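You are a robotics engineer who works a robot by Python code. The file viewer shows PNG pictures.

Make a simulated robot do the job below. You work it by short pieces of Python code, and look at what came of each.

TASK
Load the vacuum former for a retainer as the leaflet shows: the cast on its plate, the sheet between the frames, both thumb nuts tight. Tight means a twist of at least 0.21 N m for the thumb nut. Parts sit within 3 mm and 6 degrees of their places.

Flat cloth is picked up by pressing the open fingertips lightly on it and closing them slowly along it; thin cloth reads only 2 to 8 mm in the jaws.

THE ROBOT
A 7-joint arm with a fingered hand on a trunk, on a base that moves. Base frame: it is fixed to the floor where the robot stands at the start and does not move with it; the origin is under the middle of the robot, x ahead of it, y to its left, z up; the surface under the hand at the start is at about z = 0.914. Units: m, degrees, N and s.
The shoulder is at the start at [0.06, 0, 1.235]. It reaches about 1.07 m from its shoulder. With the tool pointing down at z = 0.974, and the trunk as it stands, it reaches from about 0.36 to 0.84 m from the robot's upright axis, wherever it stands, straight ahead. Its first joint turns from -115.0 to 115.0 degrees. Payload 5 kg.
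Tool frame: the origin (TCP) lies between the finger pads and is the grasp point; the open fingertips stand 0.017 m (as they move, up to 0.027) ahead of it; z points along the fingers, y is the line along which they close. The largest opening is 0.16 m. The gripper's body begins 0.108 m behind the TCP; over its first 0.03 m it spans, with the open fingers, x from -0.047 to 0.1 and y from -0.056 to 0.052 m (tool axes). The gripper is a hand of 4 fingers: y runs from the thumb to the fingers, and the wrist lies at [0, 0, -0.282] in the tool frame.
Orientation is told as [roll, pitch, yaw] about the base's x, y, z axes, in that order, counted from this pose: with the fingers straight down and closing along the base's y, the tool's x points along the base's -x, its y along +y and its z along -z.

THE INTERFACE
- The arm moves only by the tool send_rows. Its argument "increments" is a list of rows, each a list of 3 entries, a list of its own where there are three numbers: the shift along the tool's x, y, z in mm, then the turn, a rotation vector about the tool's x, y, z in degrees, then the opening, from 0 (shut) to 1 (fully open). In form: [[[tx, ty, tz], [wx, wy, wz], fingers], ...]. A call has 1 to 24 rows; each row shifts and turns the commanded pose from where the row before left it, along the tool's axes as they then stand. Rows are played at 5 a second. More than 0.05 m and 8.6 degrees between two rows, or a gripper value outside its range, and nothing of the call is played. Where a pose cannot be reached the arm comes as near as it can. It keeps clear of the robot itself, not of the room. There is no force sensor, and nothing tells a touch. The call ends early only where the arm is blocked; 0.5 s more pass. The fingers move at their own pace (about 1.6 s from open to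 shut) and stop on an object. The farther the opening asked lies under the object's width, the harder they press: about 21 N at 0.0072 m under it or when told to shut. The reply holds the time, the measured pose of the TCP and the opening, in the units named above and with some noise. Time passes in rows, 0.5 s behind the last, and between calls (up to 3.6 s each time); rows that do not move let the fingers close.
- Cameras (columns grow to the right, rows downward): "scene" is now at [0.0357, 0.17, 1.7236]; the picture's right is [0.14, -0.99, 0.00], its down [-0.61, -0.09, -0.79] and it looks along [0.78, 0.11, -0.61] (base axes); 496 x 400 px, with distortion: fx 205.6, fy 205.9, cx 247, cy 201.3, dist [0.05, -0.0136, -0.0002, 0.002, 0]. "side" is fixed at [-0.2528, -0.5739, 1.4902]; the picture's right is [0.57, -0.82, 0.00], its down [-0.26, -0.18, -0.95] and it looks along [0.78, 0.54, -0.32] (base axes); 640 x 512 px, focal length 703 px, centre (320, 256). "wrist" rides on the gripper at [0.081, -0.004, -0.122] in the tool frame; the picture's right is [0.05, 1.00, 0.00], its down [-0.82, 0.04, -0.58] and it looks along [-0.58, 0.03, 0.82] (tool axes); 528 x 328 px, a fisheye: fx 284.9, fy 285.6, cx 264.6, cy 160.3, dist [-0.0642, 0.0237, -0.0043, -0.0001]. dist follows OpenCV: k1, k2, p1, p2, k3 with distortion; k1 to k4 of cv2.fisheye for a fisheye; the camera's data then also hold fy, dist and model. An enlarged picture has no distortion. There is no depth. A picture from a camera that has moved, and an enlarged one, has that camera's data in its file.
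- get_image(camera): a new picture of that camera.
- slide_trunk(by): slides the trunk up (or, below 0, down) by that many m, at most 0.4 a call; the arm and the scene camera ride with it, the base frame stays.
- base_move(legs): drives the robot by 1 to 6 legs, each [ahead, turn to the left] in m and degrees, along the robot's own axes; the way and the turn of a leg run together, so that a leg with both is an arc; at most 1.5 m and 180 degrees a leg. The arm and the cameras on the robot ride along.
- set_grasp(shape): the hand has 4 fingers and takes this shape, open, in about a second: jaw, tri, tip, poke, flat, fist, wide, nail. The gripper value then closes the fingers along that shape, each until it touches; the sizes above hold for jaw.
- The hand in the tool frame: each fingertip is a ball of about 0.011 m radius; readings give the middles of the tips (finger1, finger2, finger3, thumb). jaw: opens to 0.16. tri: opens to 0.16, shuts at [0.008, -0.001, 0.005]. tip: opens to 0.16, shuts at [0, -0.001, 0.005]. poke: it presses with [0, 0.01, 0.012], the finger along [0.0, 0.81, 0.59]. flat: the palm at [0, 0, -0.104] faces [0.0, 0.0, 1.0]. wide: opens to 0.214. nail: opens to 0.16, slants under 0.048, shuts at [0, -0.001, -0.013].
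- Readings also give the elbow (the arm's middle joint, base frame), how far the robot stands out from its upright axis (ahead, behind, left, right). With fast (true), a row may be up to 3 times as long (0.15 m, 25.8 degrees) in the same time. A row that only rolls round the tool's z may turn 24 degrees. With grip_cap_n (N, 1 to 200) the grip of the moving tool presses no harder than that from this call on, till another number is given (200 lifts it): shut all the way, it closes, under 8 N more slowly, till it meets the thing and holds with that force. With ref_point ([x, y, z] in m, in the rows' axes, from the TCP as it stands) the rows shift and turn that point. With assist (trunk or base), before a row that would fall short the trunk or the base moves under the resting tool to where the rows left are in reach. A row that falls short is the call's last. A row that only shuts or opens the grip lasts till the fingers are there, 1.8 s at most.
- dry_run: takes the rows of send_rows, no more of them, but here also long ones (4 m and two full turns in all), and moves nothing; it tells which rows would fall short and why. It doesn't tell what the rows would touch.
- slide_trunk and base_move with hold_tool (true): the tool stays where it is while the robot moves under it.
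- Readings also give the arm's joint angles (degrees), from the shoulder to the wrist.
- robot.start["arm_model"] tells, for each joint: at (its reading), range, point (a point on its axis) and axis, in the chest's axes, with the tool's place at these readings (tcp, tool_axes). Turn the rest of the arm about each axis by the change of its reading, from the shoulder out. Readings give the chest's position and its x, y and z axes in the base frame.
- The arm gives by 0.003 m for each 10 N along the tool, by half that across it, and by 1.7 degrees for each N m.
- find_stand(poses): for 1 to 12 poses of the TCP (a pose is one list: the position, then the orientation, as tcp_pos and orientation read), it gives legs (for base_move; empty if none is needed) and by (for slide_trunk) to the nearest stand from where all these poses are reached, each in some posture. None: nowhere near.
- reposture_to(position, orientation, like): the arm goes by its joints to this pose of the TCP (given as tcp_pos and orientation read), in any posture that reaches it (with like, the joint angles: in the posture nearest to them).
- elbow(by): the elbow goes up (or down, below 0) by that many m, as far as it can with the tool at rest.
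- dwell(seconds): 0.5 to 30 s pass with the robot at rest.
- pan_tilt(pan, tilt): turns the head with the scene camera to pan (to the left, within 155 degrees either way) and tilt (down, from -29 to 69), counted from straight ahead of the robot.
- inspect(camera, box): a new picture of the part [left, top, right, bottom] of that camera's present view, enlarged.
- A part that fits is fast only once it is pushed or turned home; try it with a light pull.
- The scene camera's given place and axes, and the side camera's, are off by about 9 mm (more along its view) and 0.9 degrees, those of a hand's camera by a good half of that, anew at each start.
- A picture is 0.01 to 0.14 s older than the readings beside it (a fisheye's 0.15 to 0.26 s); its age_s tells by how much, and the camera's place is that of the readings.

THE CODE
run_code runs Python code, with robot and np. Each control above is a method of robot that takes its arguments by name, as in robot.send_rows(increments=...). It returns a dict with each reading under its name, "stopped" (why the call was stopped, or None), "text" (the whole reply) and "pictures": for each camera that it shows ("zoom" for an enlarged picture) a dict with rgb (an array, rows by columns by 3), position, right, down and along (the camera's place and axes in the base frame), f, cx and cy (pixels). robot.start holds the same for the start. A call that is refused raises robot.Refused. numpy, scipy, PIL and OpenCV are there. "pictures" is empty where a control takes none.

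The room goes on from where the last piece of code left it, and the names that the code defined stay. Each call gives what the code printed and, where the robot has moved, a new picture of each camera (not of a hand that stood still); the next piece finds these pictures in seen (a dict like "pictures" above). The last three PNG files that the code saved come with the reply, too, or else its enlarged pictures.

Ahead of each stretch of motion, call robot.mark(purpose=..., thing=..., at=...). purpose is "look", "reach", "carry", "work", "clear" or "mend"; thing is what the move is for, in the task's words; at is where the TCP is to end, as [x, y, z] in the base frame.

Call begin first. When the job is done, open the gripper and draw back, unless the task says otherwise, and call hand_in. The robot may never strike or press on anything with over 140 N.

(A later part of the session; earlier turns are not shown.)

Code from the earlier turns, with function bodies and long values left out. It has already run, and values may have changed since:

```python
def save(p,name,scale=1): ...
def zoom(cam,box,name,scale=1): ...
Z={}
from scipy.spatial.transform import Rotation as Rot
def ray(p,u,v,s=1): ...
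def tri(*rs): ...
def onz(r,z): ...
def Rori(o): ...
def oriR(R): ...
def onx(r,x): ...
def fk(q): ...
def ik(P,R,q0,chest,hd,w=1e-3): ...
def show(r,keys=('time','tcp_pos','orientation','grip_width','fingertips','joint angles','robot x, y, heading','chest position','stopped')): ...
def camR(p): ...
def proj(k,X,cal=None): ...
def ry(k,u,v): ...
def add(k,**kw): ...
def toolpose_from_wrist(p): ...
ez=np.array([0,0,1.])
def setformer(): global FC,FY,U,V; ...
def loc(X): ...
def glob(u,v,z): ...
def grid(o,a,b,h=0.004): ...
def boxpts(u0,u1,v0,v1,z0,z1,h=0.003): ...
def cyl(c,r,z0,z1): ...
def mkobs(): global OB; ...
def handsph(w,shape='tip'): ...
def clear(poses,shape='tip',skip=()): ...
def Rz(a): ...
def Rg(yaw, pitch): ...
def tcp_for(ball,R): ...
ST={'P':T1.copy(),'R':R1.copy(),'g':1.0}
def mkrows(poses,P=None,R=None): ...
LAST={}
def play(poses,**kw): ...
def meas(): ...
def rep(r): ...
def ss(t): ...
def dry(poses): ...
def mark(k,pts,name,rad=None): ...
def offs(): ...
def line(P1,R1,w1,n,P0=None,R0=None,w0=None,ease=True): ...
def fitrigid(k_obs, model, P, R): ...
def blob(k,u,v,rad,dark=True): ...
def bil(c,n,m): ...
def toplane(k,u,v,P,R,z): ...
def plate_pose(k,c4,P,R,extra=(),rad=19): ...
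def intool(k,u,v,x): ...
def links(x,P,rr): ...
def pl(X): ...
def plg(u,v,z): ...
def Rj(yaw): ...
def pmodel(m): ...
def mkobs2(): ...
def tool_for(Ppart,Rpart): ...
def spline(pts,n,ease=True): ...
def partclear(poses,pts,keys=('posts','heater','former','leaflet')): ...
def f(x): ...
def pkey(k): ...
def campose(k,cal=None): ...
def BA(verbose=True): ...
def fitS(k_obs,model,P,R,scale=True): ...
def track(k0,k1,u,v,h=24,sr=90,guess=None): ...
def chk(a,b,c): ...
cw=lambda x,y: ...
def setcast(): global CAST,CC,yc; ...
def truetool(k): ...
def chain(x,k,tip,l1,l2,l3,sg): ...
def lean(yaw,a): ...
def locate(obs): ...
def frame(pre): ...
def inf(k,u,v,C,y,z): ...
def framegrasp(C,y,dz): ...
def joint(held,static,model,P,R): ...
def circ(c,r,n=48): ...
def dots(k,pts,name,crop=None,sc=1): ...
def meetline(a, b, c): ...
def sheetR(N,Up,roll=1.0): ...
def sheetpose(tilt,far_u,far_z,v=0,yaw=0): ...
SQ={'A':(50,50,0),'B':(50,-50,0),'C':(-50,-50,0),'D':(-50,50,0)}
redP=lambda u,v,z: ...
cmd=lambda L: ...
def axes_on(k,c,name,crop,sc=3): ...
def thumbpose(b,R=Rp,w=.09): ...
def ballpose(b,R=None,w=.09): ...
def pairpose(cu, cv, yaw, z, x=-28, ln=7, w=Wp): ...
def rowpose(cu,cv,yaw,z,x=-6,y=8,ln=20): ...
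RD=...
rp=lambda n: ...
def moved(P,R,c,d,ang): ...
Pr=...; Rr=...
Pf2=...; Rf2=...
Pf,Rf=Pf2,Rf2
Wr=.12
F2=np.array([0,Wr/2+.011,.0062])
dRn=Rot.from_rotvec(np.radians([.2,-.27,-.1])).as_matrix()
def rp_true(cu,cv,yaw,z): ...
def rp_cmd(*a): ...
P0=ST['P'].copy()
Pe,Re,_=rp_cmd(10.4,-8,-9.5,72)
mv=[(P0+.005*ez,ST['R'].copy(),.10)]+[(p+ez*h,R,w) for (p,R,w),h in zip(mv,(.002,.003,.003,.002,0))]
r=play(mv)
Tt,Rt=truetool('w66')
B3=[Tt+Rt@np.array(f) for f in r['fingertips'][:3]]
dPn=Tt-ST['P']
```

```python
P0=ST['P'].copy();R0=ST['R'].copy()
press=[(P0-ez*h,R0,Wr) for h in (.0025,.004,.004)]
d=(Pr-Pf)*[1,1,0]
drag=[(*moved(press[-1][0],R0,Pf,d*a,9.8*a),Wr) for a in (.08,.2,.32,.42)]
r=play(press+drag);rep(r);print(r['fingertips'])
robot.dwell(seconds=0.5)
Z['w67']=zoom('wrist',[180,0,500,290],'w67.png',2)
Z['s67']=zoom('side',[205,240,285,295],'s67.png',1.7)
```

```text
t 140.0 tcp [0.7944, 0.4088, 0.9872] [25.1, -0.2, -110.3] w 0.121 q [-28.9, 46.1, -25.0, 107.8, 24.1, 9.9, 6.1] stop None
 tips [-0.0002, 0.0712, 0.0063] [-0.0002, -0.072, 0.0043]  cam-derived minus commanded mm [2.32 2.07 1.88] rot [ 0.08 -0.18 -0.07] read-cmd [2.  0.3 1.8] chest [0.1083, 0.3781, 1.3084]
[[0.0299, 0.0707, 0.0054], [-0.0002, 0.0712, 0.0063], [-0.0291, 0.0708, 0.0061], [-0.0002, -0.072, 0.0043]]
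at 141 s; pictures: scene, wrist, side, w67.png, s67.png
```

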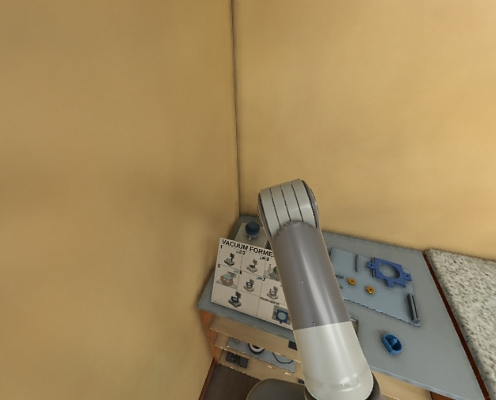

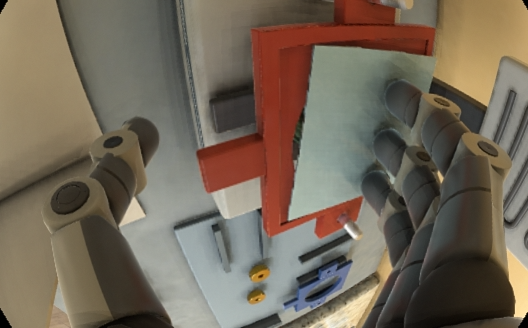

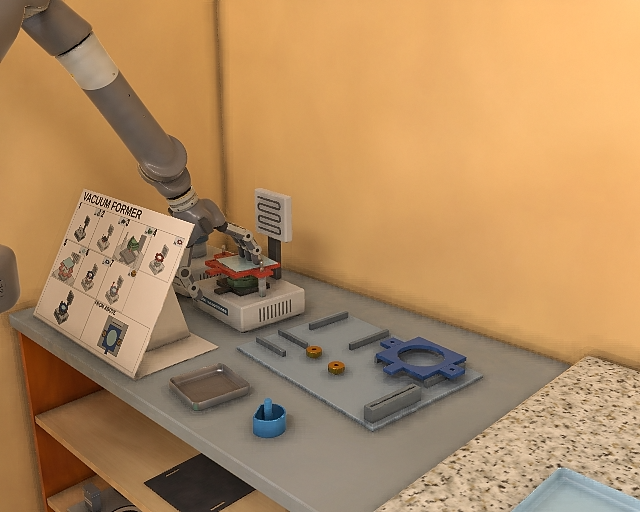

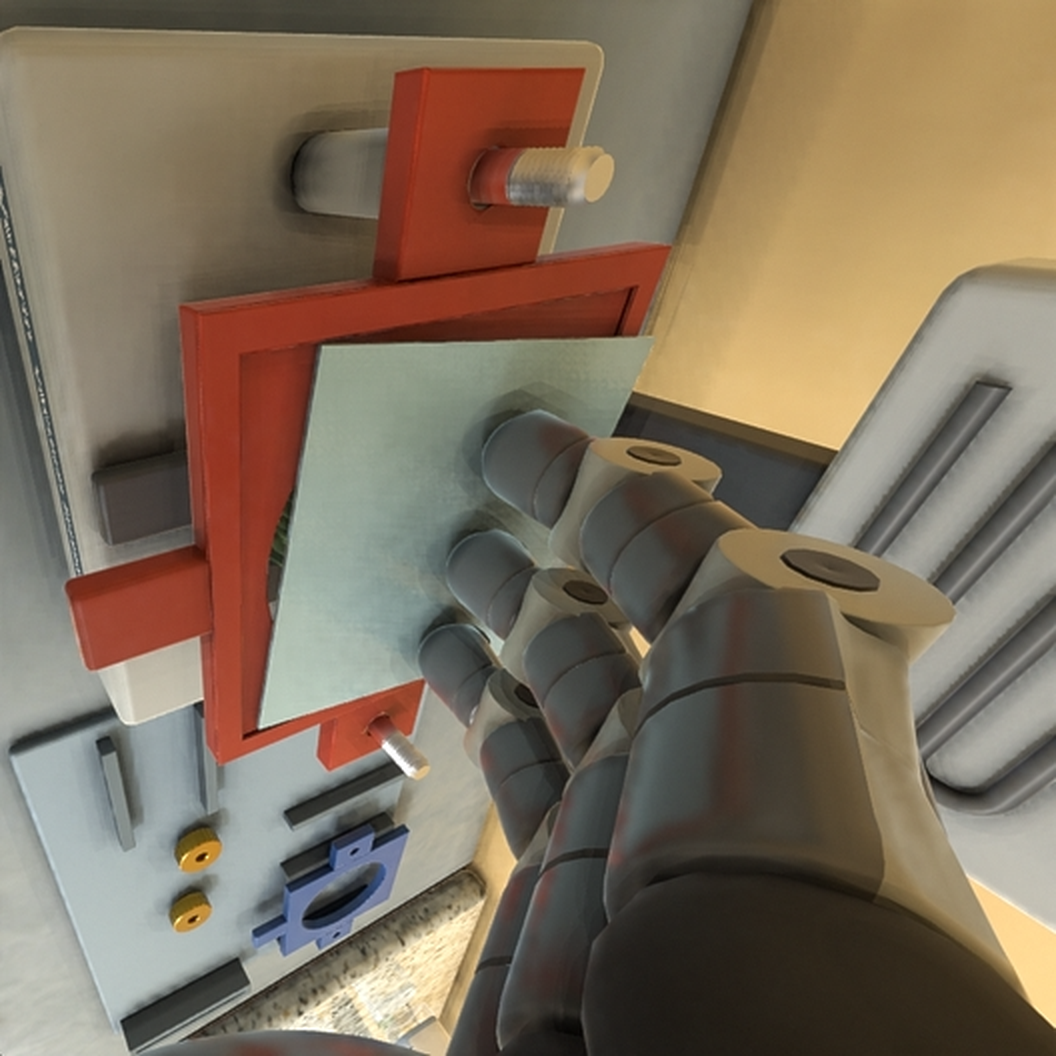

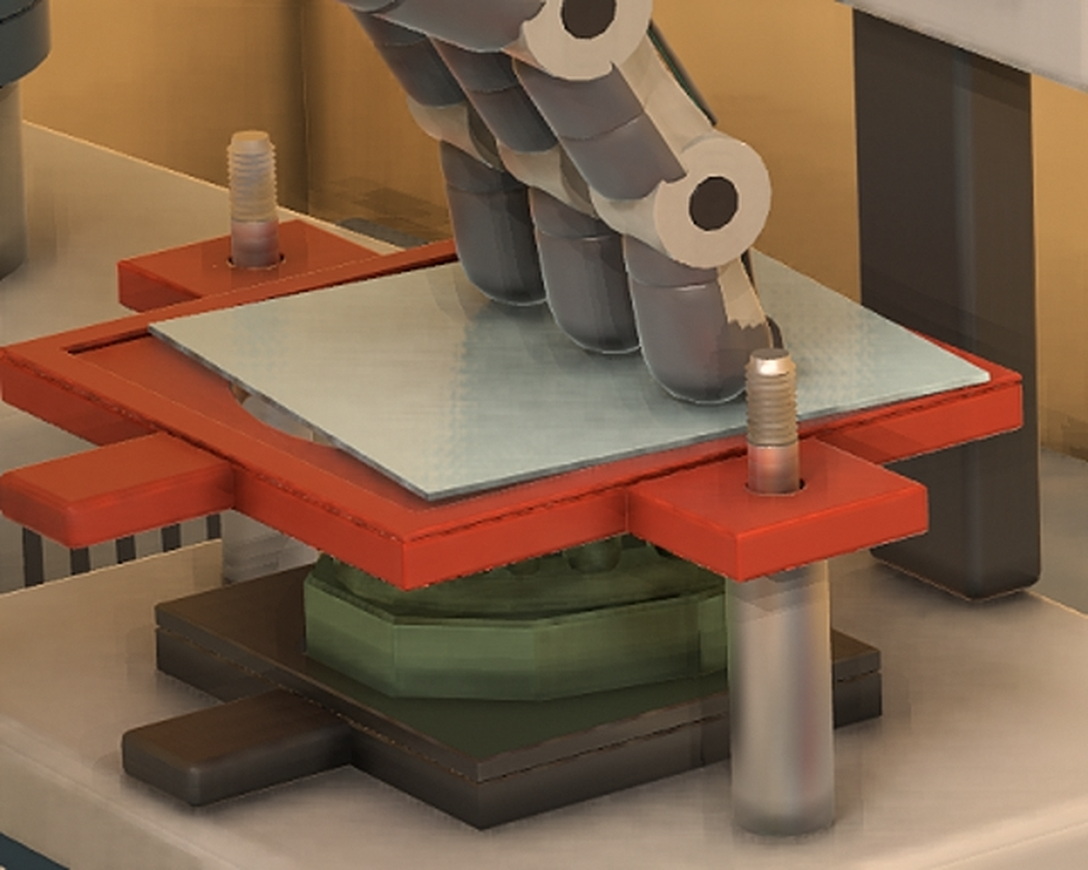

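```python
def sheetfit(k,red_w,red_s,sh_w,sh_s,stat):
    global Pr,Rr,Pf,Rf
    kw,ks='w%d'%k,'s%d'%k
    Pr,Rr=joint([(kw,n,*p) for n,p in red_w.items()]+[(ks,n,*p) for n,p in red_s.items()],[(kw,n,*p) for n,p in stat.items()],RD,Pr,Rr)
    Pf,Rf=joint([(kw,n,*p) for n,p in sh_w.items()]+[(ks,n,*p) for n,p in sh_s.items()],[(kw,rp(n),*p) for n,p in red_w.items()]+[(kw,n,*p) for n,p in stat.items()],SQ,Pf,Rf)
    print('sheet in frame',(Rr.T@(Pf-Pr)*1000).round(2),Rot.from_matrix(Rr.T@Rf).as_euler('xyz',degrees=True).round(2))
    for n in 'ABCD': print(n,(Rr.T@(Pf+Rf@np.array(SQ[n])/1000-Pr)*1000).round(1))
    Tt,Rt=truetool(kw)
    for f in LAST['r']['fingertips'][:3]: b=Tt+Rt@np.array(f);print(loc(b).round(1),(Rf.T@(b-Pf)*1000).round(1))
sheetfit(67,dict(NL=(197,313),FL=(671,246),NR=(220,764),rNL=(240,353),rFL=(639,285),rNR=(245,740)),dict(NR=(403,541),FR=(1023,378),rNL=(58,346)),
 dict(D=(319,345),A=(654,337),C=(257,729)),dict(B=(988,376),C=(427,496),D=(149,326)),dict(postL=(599,177),postR=(422,772),nut1=(202,857),nut2=(194,918),bluHL=(354,852),bluHR=(336,935)))
```

```text
res [('w67', 'NL', [1.6, 0.7]), ('w67', 'FL', [2.0, -2.9]), ('w67', 'NR', [-1.3, 0.2]), ('w67', 'rNL', [0.5, 2.5]), ('w67', 'rFL', [-2.5, -0.1]), ('w67', 'rNR', [-2.7, -2.9]), ('s67', 'NR', [-0.5, -2.0]), ('s67', 'FR', [-3.9, -0.2]), ('s67', 'rNL', [2.8, 2.3]), ('w67', 'postL', [-0.2, -0.4]), ('w67', 'postR', [0.3, 0.2]), ('w67', 'nut1', [-0.4, 0.4]), ('w67', 'nut2', [-0.6, 1.1]), ('w67', 'bluHL', [0.3, -0.9]), ('w67', 'bluHR', [0.4, 0.1])]
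part [-0.28 -0.12 55.89] [0.4  0.12 0.27] cam corr [ 0.6  0.7  0.4  1.  -1.  -1.4]
res [('w67', 'D', [0.3, -0.3]), ('w67', 'A', [0.7, -0.1]), ('w67', 'C', [-0.3, 0.8]), ('s67', 'B', [2.2, 0.5]), ('s67', 'C', [-0.4, -0.2]), ('s67', 'D', [-1.1, 0.7]), ('w67', '', [1.7, 0.8]), ('w67', '', [1.5, -2.9]), ('w67', '', [-1.2, -0.0]), ('w67', '', [0.6, 2.5]), ('w67', '', [-2.9, -0.1]), ('w67', '', [-2.6, -3.1]), ('w67', 'postL', [-0.6, -0.3]), ('w67', 'postR', [0.3, -0.0]), ('w67', 'nut1', [-0.4, 0.4]), ('w67', 'nut2', [-0.6, 1.2]), ('w67', 'bluHL', [0.2, -0.9]), ('w67', 'bluHR', [0.4, 0.0])]
part [ 8.06 -5.15 58.19] [-0.26 -0.27 -6.79] cam corr [ 0.5  0.8  0.3  1.2 -0.7 -1.1]
sheet in frame [ 8.31 -5.06  2.34] [-0.64 -0.44 -7.05]
A [64.1 38.4  2.2]
B [ 51.8 -60.8   3.3]
C [-47.5 -48.5   2.5]
D [-35.2  50.7   1.4]
[17.4 20.7 68.2] [ 6.2 26.8 10.1]
[15.4 -9.3 67.6] [ 7.8 -3.3  9.4]
[ 12.3 -38.   67.7] [  8.1 -32.2   9.3]
at 141 s; pictures: none, as the robot has not moved
```

```python
P0=ST['P'].copy();R0=ST['R'].copy()
d=(Pr-Pf)*[1,1,0]-.0004*V
drag=[(*moved(P0,R0,Pf,d*a,7.4*a),Wr) for a in (.1,.25,.42,.59,.74,.85)]
r=play(drag);rep(r);print(r['fingertips'])
robot.dwell(seconds=0.5)
Z['w68']=zoom('wrist',[180,0,500,290],'w68.png',2)
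Z['s68']=zoom('side',[205,240,285,295],'s68.png',1.7)
```

```text
t 142.1 tcp [0.786, 0.4063, 0.9874] [25.0, 0.2, -104.0] w 0.1198 q [-21.9, 43.2, -17.8, 110.5, 21.7, 5.8, 0.6] stop None
 tips [-0.0002, 0.0712, 0.0063] [-0.0002, -0.072, 0.0043]  cam-derived minus commanded mm [1.03 1.68 3.64] rot [ 0.46 -0.07  0.05] read-cmd [ 1.  -1.3  2. ] chest [0.1078, 0.3774, 1.3085]
[[0.0298, 0.0706, 0.0066], [-0.0002, 0.0712, 0.0063], [-0.0306, 0.0698, 0.0059], [-0.0002, -0.072, 0.0043]]
at 143 s; pictures: scene, wrist, side, w68.png, s68.png
```

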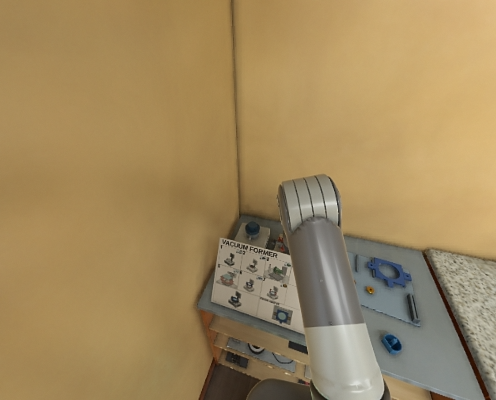

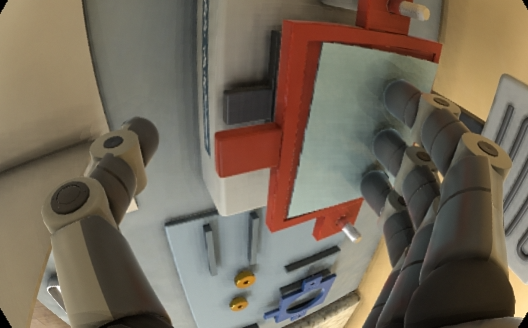

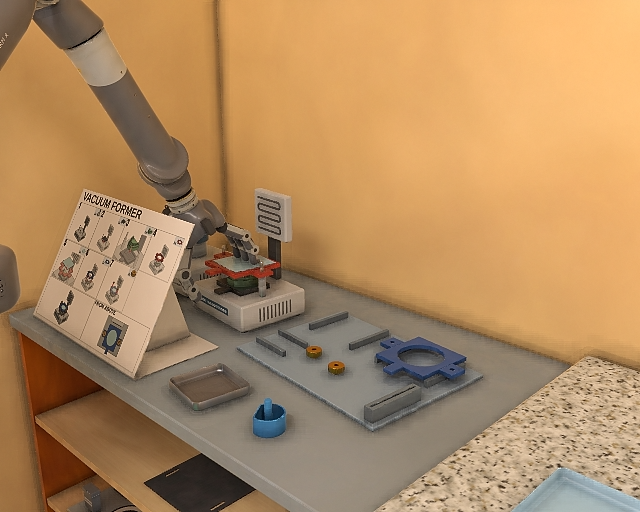

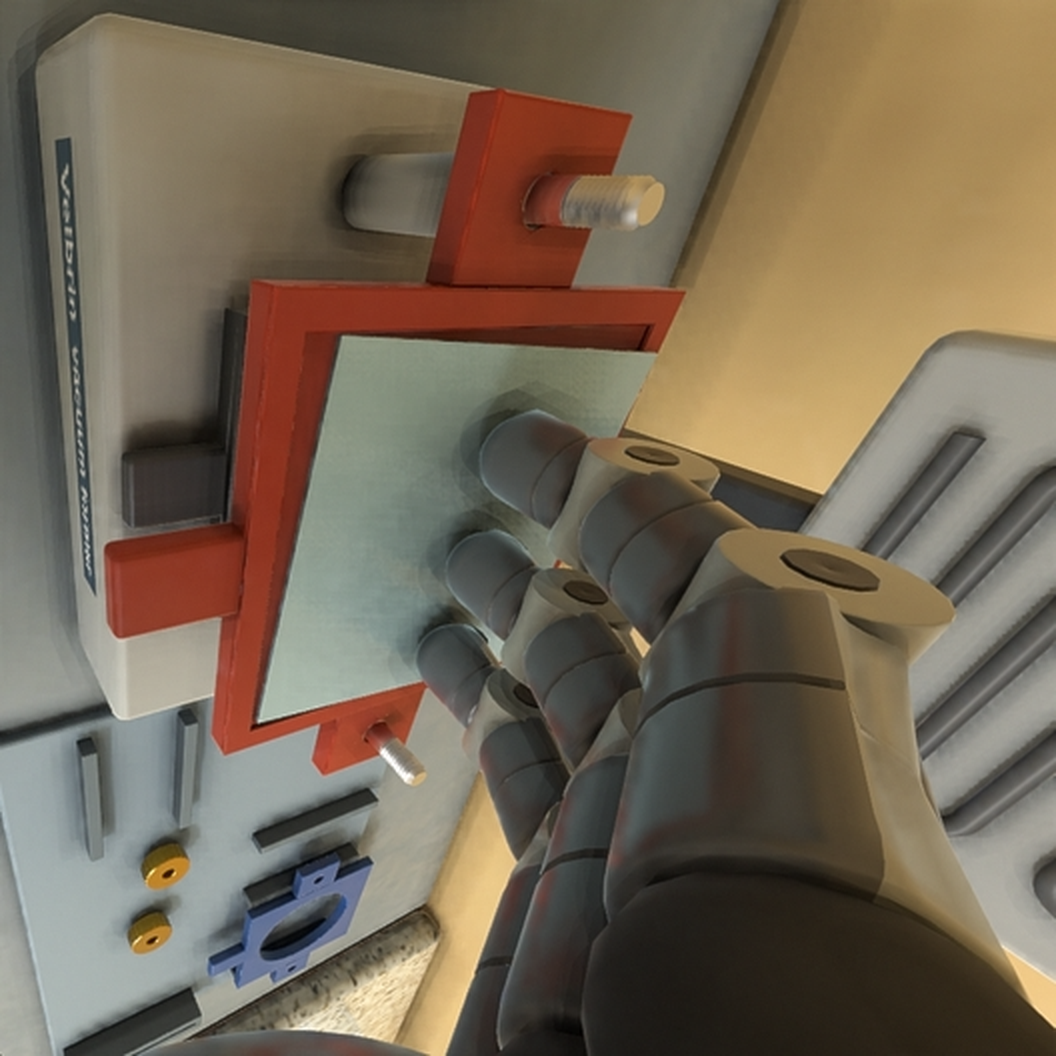

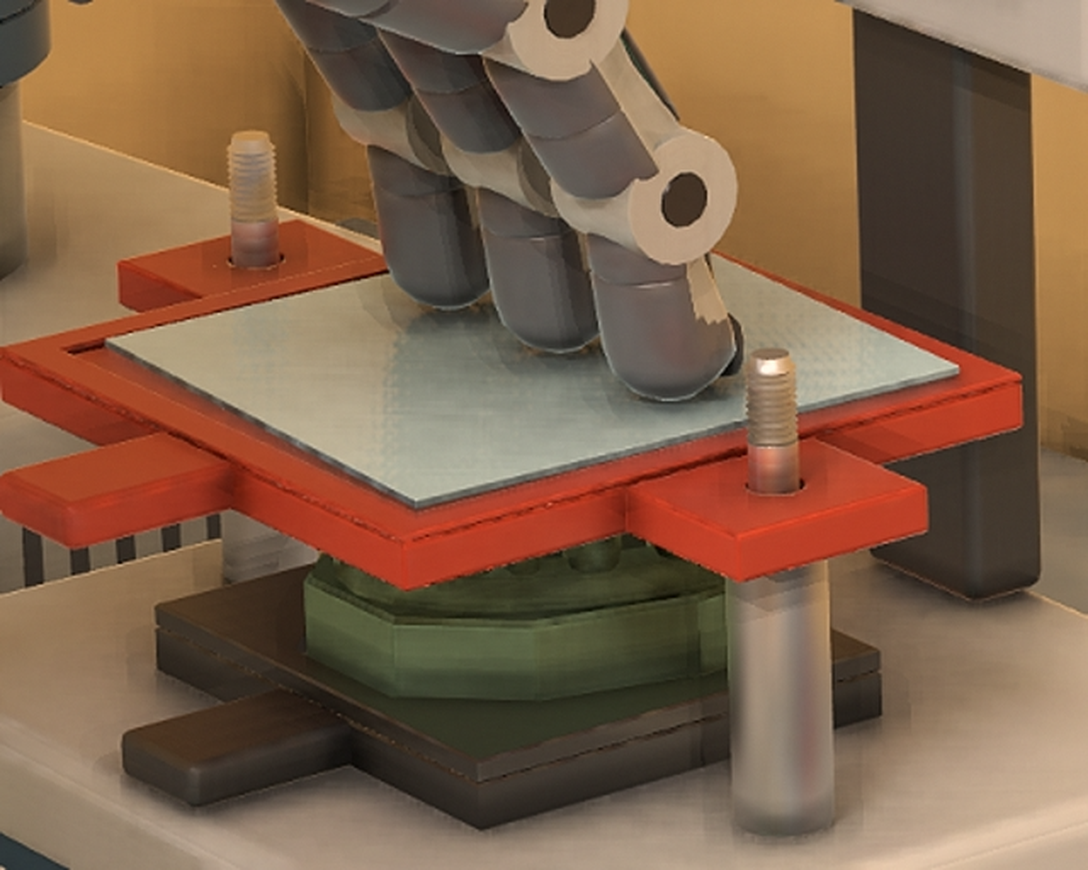

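```python
sheetfit(68,dict(NL=(272,287),FL=(686,292),NR=(225,755),rNL=(307,331),rFL=(654,324),rNR=(250,733)),dict(NR=(403,541),FR=(1023,378),rNL=(58,346)),
 dict(D=(342,335),A=(657,353),C=(257,723)),dict(B=(958,367),C=(414,500),D=(105,339)),dict(postL=(651,202),postR=(419,778),nut1=(169,873),nut2=(154,940),bluHL=(319,880),bluHR=(291,968)))
```

```text
res [('w68', 'NL', [3.7, 0.6]), ('w68', 'FL', [1.3, -2.3]), ('w68', 'NR', [-1.7, 0.1]), ('w68', 'rNL', [-0.5, 4.0]), ('w68', 'rFL', [-0.9, 0.0]), ('w68', 'rNR', [-0.4, -4.3]), ('s68', 'NR', [-0.5, -2.0]), ('s68', 'FR', [-3.7, -0.0]), ('s68', 'rNL', [2.8, 1.7]), ('w68', 'postL', [-0.3, -0.5]), ('w68', 'postR', [0.5, 0.1]), ('w68', 'nut1', [-0.3, 0.7]), ('w68', 'nut2', [-1.3, 0.2]), ('w68', 'bluHL', [-0.3, -0.7]), ('w68', 'bluHR', [1.0, 0.3])]
part [-0.48 -0.45 56.08] [0.46 0.14 0.25] cam corr [-0.3 -0.2  1.4  1.2 -1.1 -0.9]
res [('w68', 'D', [-0.2, -0.9]), ('w68', 'A', [0.6, 0.1]), ('w68', 'C', [0.0, 1.4]), ('s68', 'B', [2.1, 0.4]), ('s68', 'C', [-0.1, 0.1]), ('s68', 'D', [-0.8, 0.2]), ('w68', '', [4.0, 0.7]), ('w68', '', [1.0, -2.2]), ('w68', '', [-1.6, -0.2]), ('w68', '', [-0.3, 4.1]), ('w68', '', [-1.2, 0.1]), ('w68', '', [-0.3, -4.5]), ('w68', 'postL', [-0.6, -0.2]), ('w68', 'postR', [0.5, -0.1]), ('w68', 'nut1', [-0.2, 0.6]), ('w68', 'nut2', [-1.3, 0.1]), ('w68', 'bluHL', [-0.3, -0.8]), ('w68', 'bluHR', [1.0, 0.3])]
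part [ 2.88 -2.57 58.36] [-0.46 -0.64 -3.57] cam corr [-0.3 -0.1  1.3  1.4 -0.9 -0.9]
sheet in frame [ 3.34 -2.11  2.3 ] [-0.91 -0.81 -3.81]
A [56.6 44.4  2.2]
B [ 49.9 -55.3   3.8]
C [-49.9 -48.7   2.4]
D [-43.2  51.1   0.8]
[ 6.8 25.3 67.9] [ 2.3 28.   9.8]
[ 7.8 -4.7 68.3] [ 5.2 -1.9  9.9]
[  7.  -35.1  68. ] [  6.2 -32.3   9.3]
at 143 s; pictures: none, as the robot has not moved
```

```python
P0=ST['P'].copy();R0=ST['R'].copy()
cF=glob(7.2,-4.8,58)
def tgt(X): return Pr+Rz(3.81)@((X-Pf)*[1,1,0])
d=(tgt(cF)-cF)*[1,1,0];print(loc(cF+d)-loc(cF))
d=d*1.1+.0003*V
drag=[(*moved(P0,R0,cF,d*a,6.5*a),Wr) for a in (.15,.38,.62,.85,1.0)]
r=play(drag);rep(r);print(r['fingertips'])
robot.dwell(seconds=0.5)
Z['w69']=zoom('wrist',[180,0,500,290],'w69.png',2)
Z['s69']=zoom('side',[205,240,285,295],'s69.png',1.7)
```

```text
[-3.2133  2.4089  0.    ]
t 144.1 tcp [0.782, 0.4041, 0.9865] [24.8, -0.3, -97.7] w 0.1201 q [-15.5, 41.7, -11.8, 111.7, 18.2, 4.0, -4.5] stop None
 tips [-0.0002, 0.0712, 0.0063] [-0.0002, -0.072, 0.0043]  cam-derived minus commanded mm [0.69 2.71 2.25] rot [ 0.05  0.27 -0.15] read-cmd [1.  0.1 1.1] chest [0.1085, 0.3777, 1.3079]
[[0.0298, 0.0706, 0.0066], [-0.0002, 0.0712, 0.0063], [-0.0306, 0.0719, 0.0059], [-0.0002, -0.072, 0.0043]]
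at 145 s; pictures: scene, wrist, side, w69.png, s69.png
```

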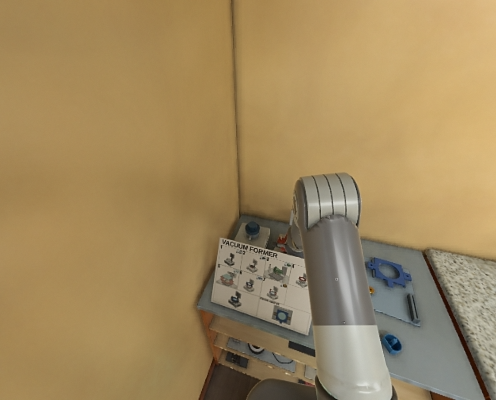

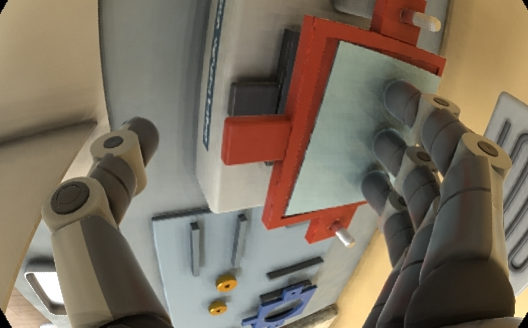

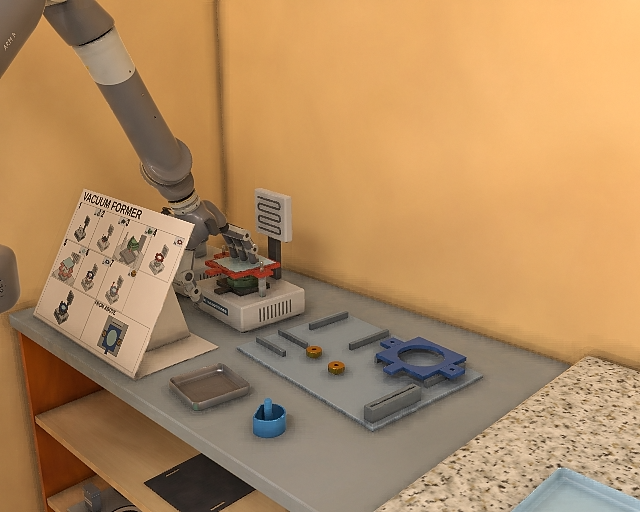

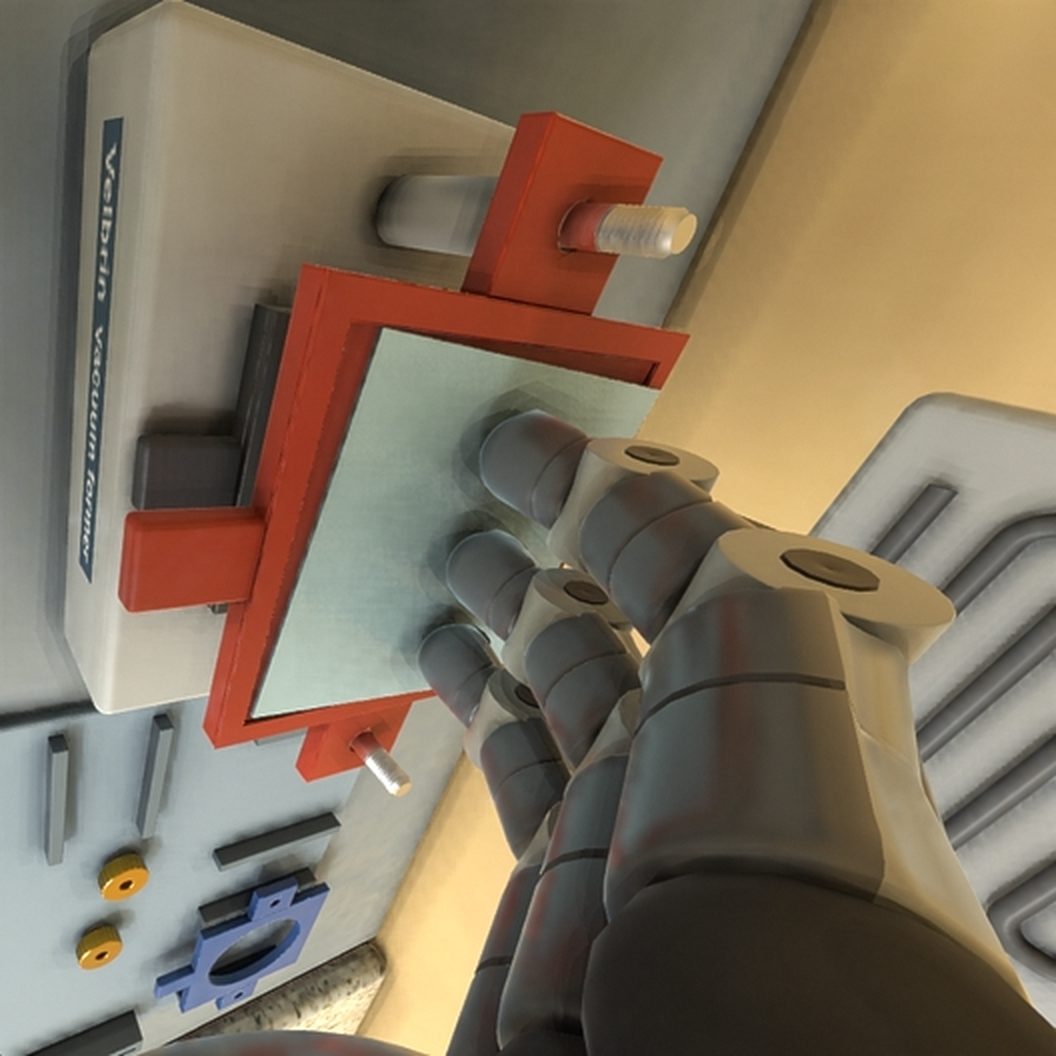

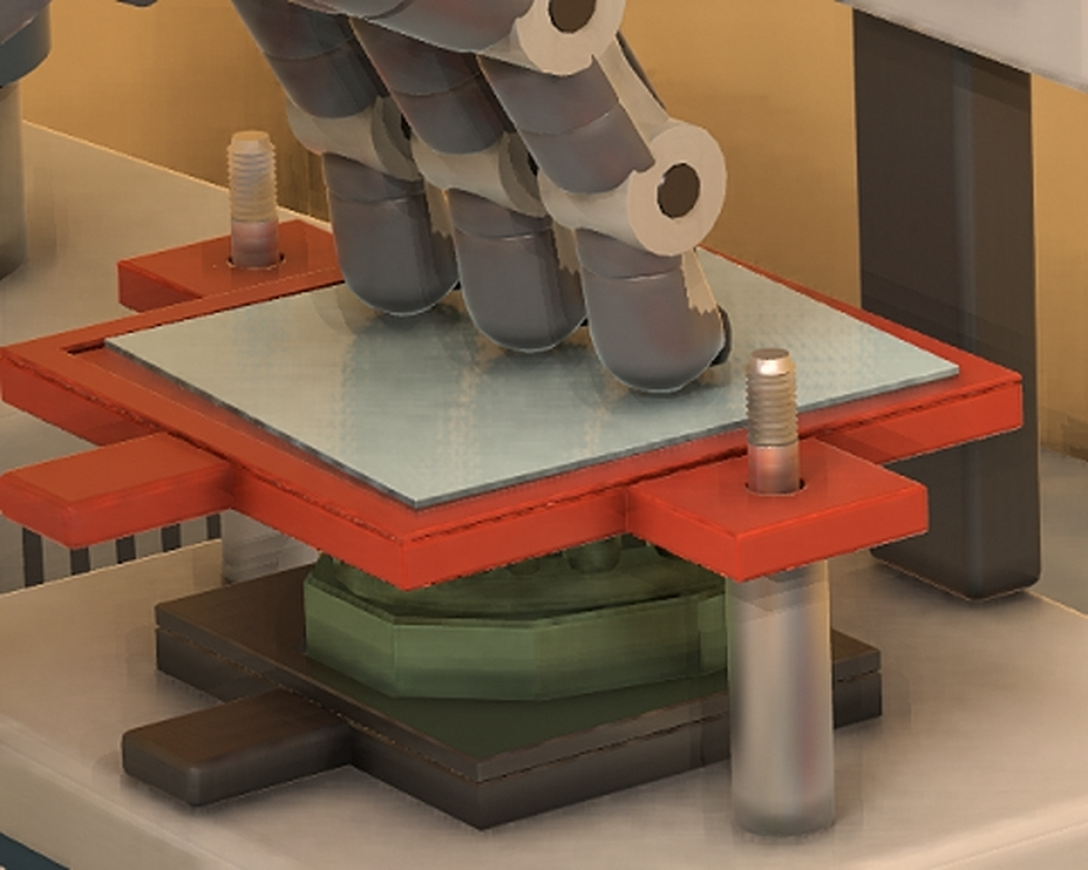

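```python
P0=ST['P'].copy()-.0005*ez;R0=ST['R'].copy()
cF=glob(3.7,-2,58)
d=(-1.9*U-3.6*V)/1000
drag=[(*moved(P0,R0,cF,d*a,1.0*a),Wr) for a in (.2,.6,1.0)]
r=play(drag);rep(r);print(r['fingertips'])
robot.dwell(seconds=0.5)
Z['w70']=zoom('wrist',[180,0,500,290],'w70.png',2)
Z['s70']=zoom('side',[205,240,285,295],'s70.png',1.7)
```

```text
t 145.6 tcp [0.7794, 0.4011, 0.9858] [25.1, -0.3, -96.7] w 0.1202 q [-13.3, 41.3, -10.0, 112.8, 17.8, 2.2, -5.3] stop None
 tips [-0.0002, 0.0712, 0.0063] [-0.0002, -0.072, 0.0043]  cam-derived minus commanded mm [0.94 1.47 3.02] rot [-0.08 -0.2  -0.01] read-cmd [1.4 1.3 0.9] chest [0.1084, 0.3777, 1.3079]
[[0.03, 0.0712, 0.0064], [-0.0002, 0.0712, 0.0063], [-0.0306, 0.0719, 0.0059], [-0.0002, -0.072, 0.0043]]
at 146 s; pictures: scene, wrist, side, w70.png, s70.png
```

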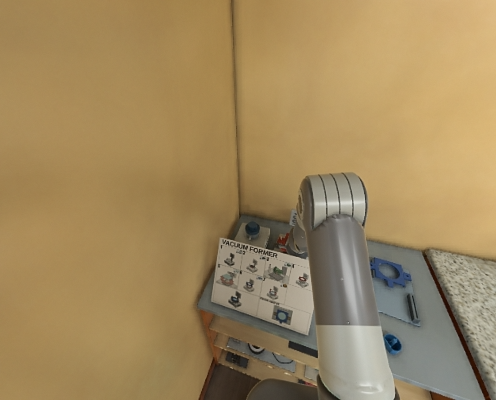

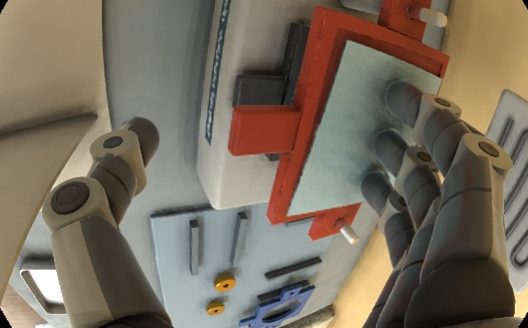

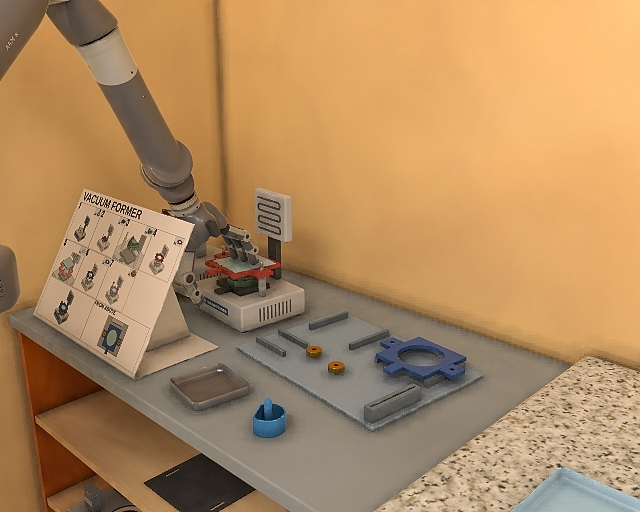

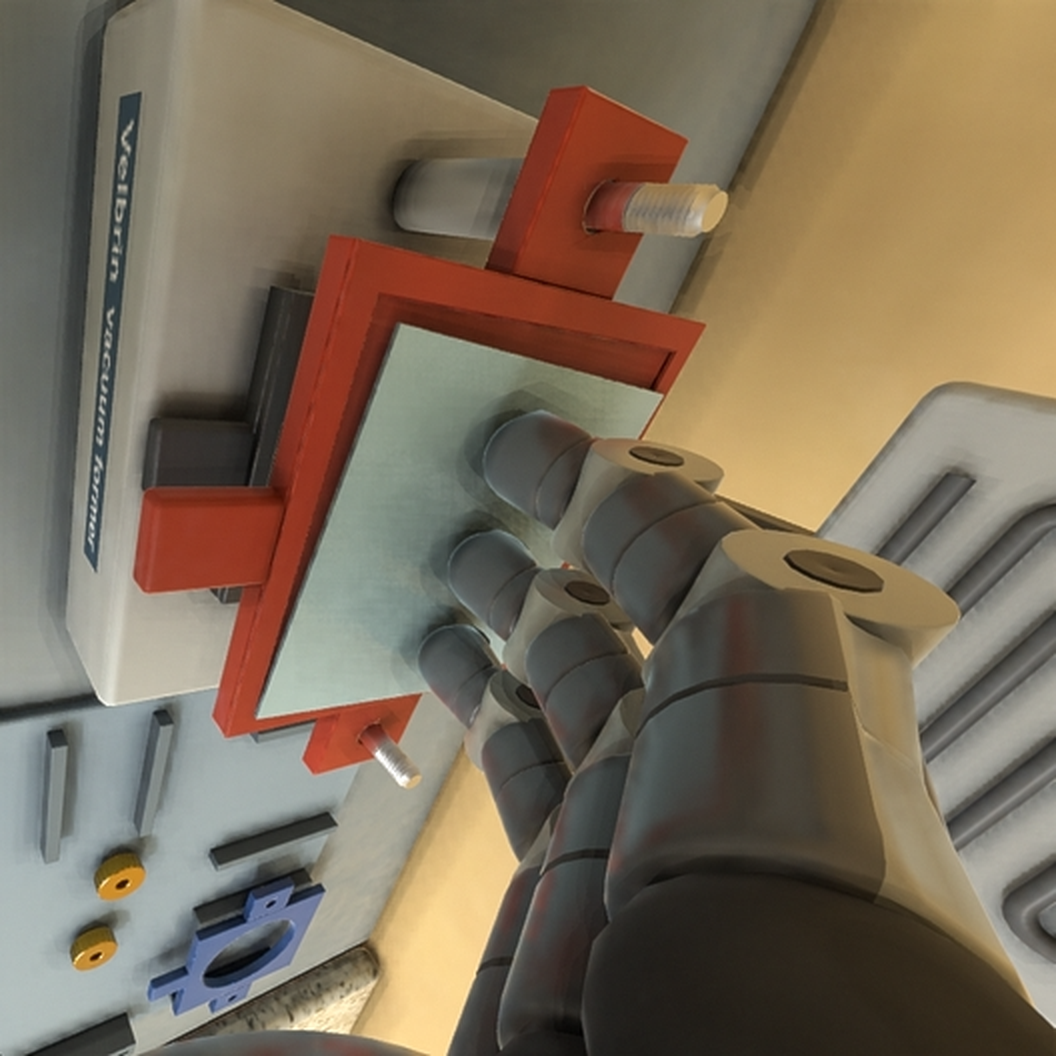

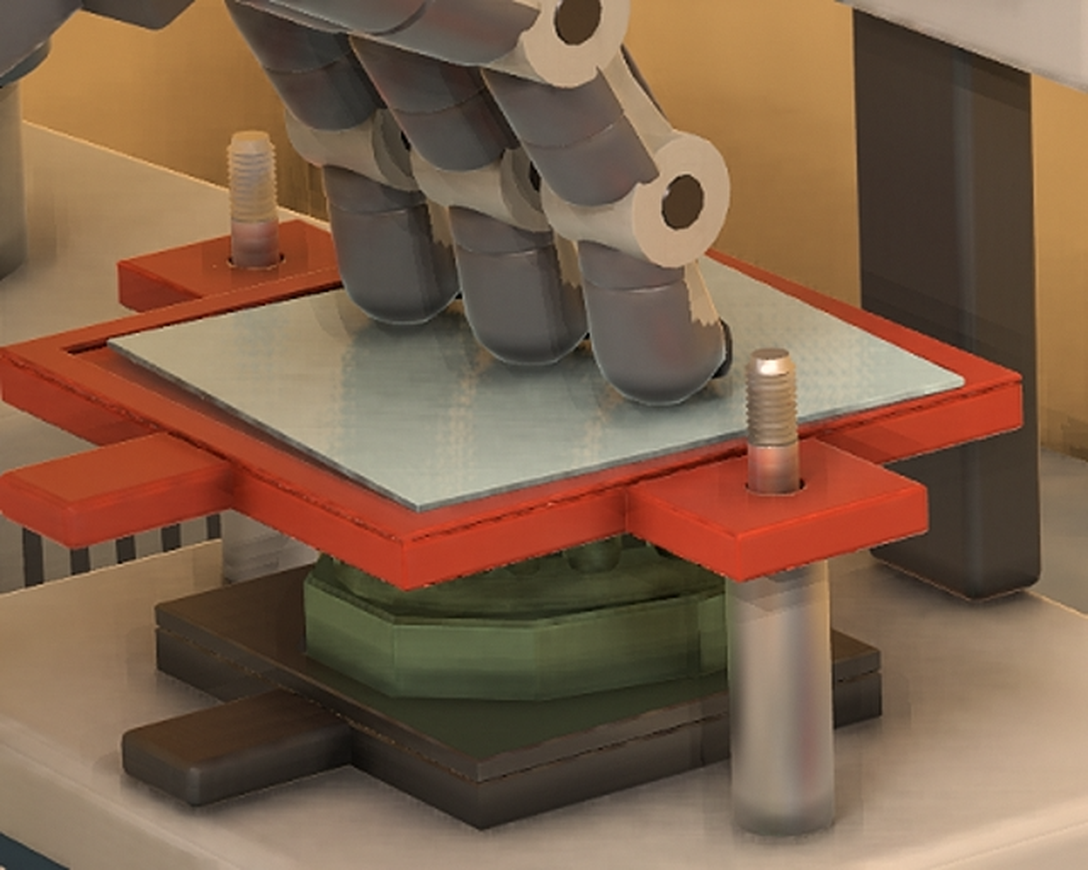

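```python
sheetfit(70,dict(NL=(358,241),FL=(706,323),NR=(226,738),rNL=(379,294),rFL=(673,353)),dict(NR=(403,541),FR=(1023,378),rNL=(58,346)),
 dict(D=(399,323),A=(660,393),C=(255,719)),dict(B=(965,378),C=(419,506),D=(107,340)),dict(postL=(715,212),postR=(412,781),nut1=(122,884),nut2=(96,955),bluHL=(271,903),bluHR=(231,998)))
```

```text
res [('w70', 'NL', [1.1, -0.2]), ('w70', 'FL', [0.4, 0.3]), ('w70', 'NR', [-1.3, -0.4]), ('w70', 'rNL', [-0.7, 2.9]), ('w70', 'rFL', [0.8, -1.6]), ('s70', 'NR', [-0.1, -2.0]), ('s70', 'FR', [-4.2, 0.7]), ('s70', 'rNL', [2.0, 2.2]), ('w70', 'postL', [-0.9, -0.3]), ('w70', 'postR', [1.6, -0.3]), ('w70', 'nut1', [0.0, -0.3]), ('w70', 'nut2', [-0.6, 0.7]), ('w70', 'bluHL', [-1.1, 0.1]), ('w70', 'bluHR', [0.2, -0.4])]
part [-0.6  -0.43 55.98] [0.44 0.26 0.39] cam corr [-0.2 -1.   0.4  1.5 -0.3 -0.3]
res [('w70', 'D', [0.2, 0.1]), ('w70', 'A', [2.0, 0.3]), ('w70', 'C', [0.7, 0.6]), ('s70', 'B', [0.6, 1.3]), ('s70', 'C', [-0.5, -0.4]), ('s70', 'D', [-0.8, 1.9]), ('w70', '', [0.8, -0.3]), ('w70', '', [-0.0, 0.2]), ('w70', '', [-1.5, -0.6]), ('w70', '', [-1.1, 2.8]), ('w70', '', [0.4, -1.7]), ('w70', 'postL', [-1.5, -0.4]), ('w70', 'postR', [1.4, -0.5]), ('w70', 'nut1', [-0.1, -0.3]), ('w70', 'nut2', [-0.7, 0.7]), ('w70', 'bluHL', [-1.2, 0.1]), ('w70', 'bluHR', [0.1, -0.4])]
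part [ 1.19 -6.09 58.35] [-0.28  0.1  -3.42] cam corr [-0.1 -0.9  0.3  1.6 -0.1 -0.4]
sheet in frame [ 1.74 -5.65  2.42] [-0.7  -0.19 -3.82]
A [55.  40.9  2. ]
B [ 48.3 -58.9   3.2]
C [-51.5 -52.2   2.9]
D [-44.8  47.6   1.7]
[-2.4 25.2 67.1] [-5.5 31.   8.9]
[ 2.  -4.7 67.3] [0.7 1.4 9. ]
[  7.  -34.7  68.1] [  7.5 -28.2   9.7]
at 146 s; pictures: none, as the robot has not moved
```

```python
cF=glob(2,-4.7,58)
Q=Rz(FY+8)@Rot.from_euler('x',-.6,degrees=True).as_matrix()@Rz(-FY-8)
P0=cF+Q@(ST['P']+dPn-cF)-dPn;R0=Q@ST['R']
drag=[(*moved(P0,R0,cF,(u*U+v*V+z*ez)/1000,a),Wr) for u,v,z,a in ((0,1,0,.3),(0,2.7,0,1),(-.2,4.4,0,2),(-.5,6,-.1,3.5),(-.9,7.5,-.3,4.8))]
r=play(drag);rep(r);print(r['fingertips'])
robot.dwell(seconds=0.5)
Z['w71']=zoom('wrist',[180,0,500,290],'w71.png',2)
Z['s71']=zoom('side',[205,240,285,295],'s71.png',1.7)
```

```text
t 147.6 tcp [0.7795, 0.4008, 0.9857] [25.2, -1.0, -91.9] w 0.1202 q [-9.5, 40.9, -6.4, 112.9, 14.8, 1.8, -8.8] stop None
 tips [-0.0002, 0.0702, 0.0059] [-0.0002, -0.072, 0.0043]  cam-derived minus commanded mm [0.92 0.31 3.06] rot [-0.03 -0.27 -0.02] read-cmd [ 0.7 -0.7  1. ] chest [0.1084, 0.3776, 1.3079]
[[0.0295, 0.0704, 0.007], [-0.0002, 0.0702, 0.0059], [-0.0297, 0.07, 0.0067], [-0.0002, -0.072, 0.0043]]
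at 148 s; pictures: scene, wrist, side, w71.png, s71.png
```

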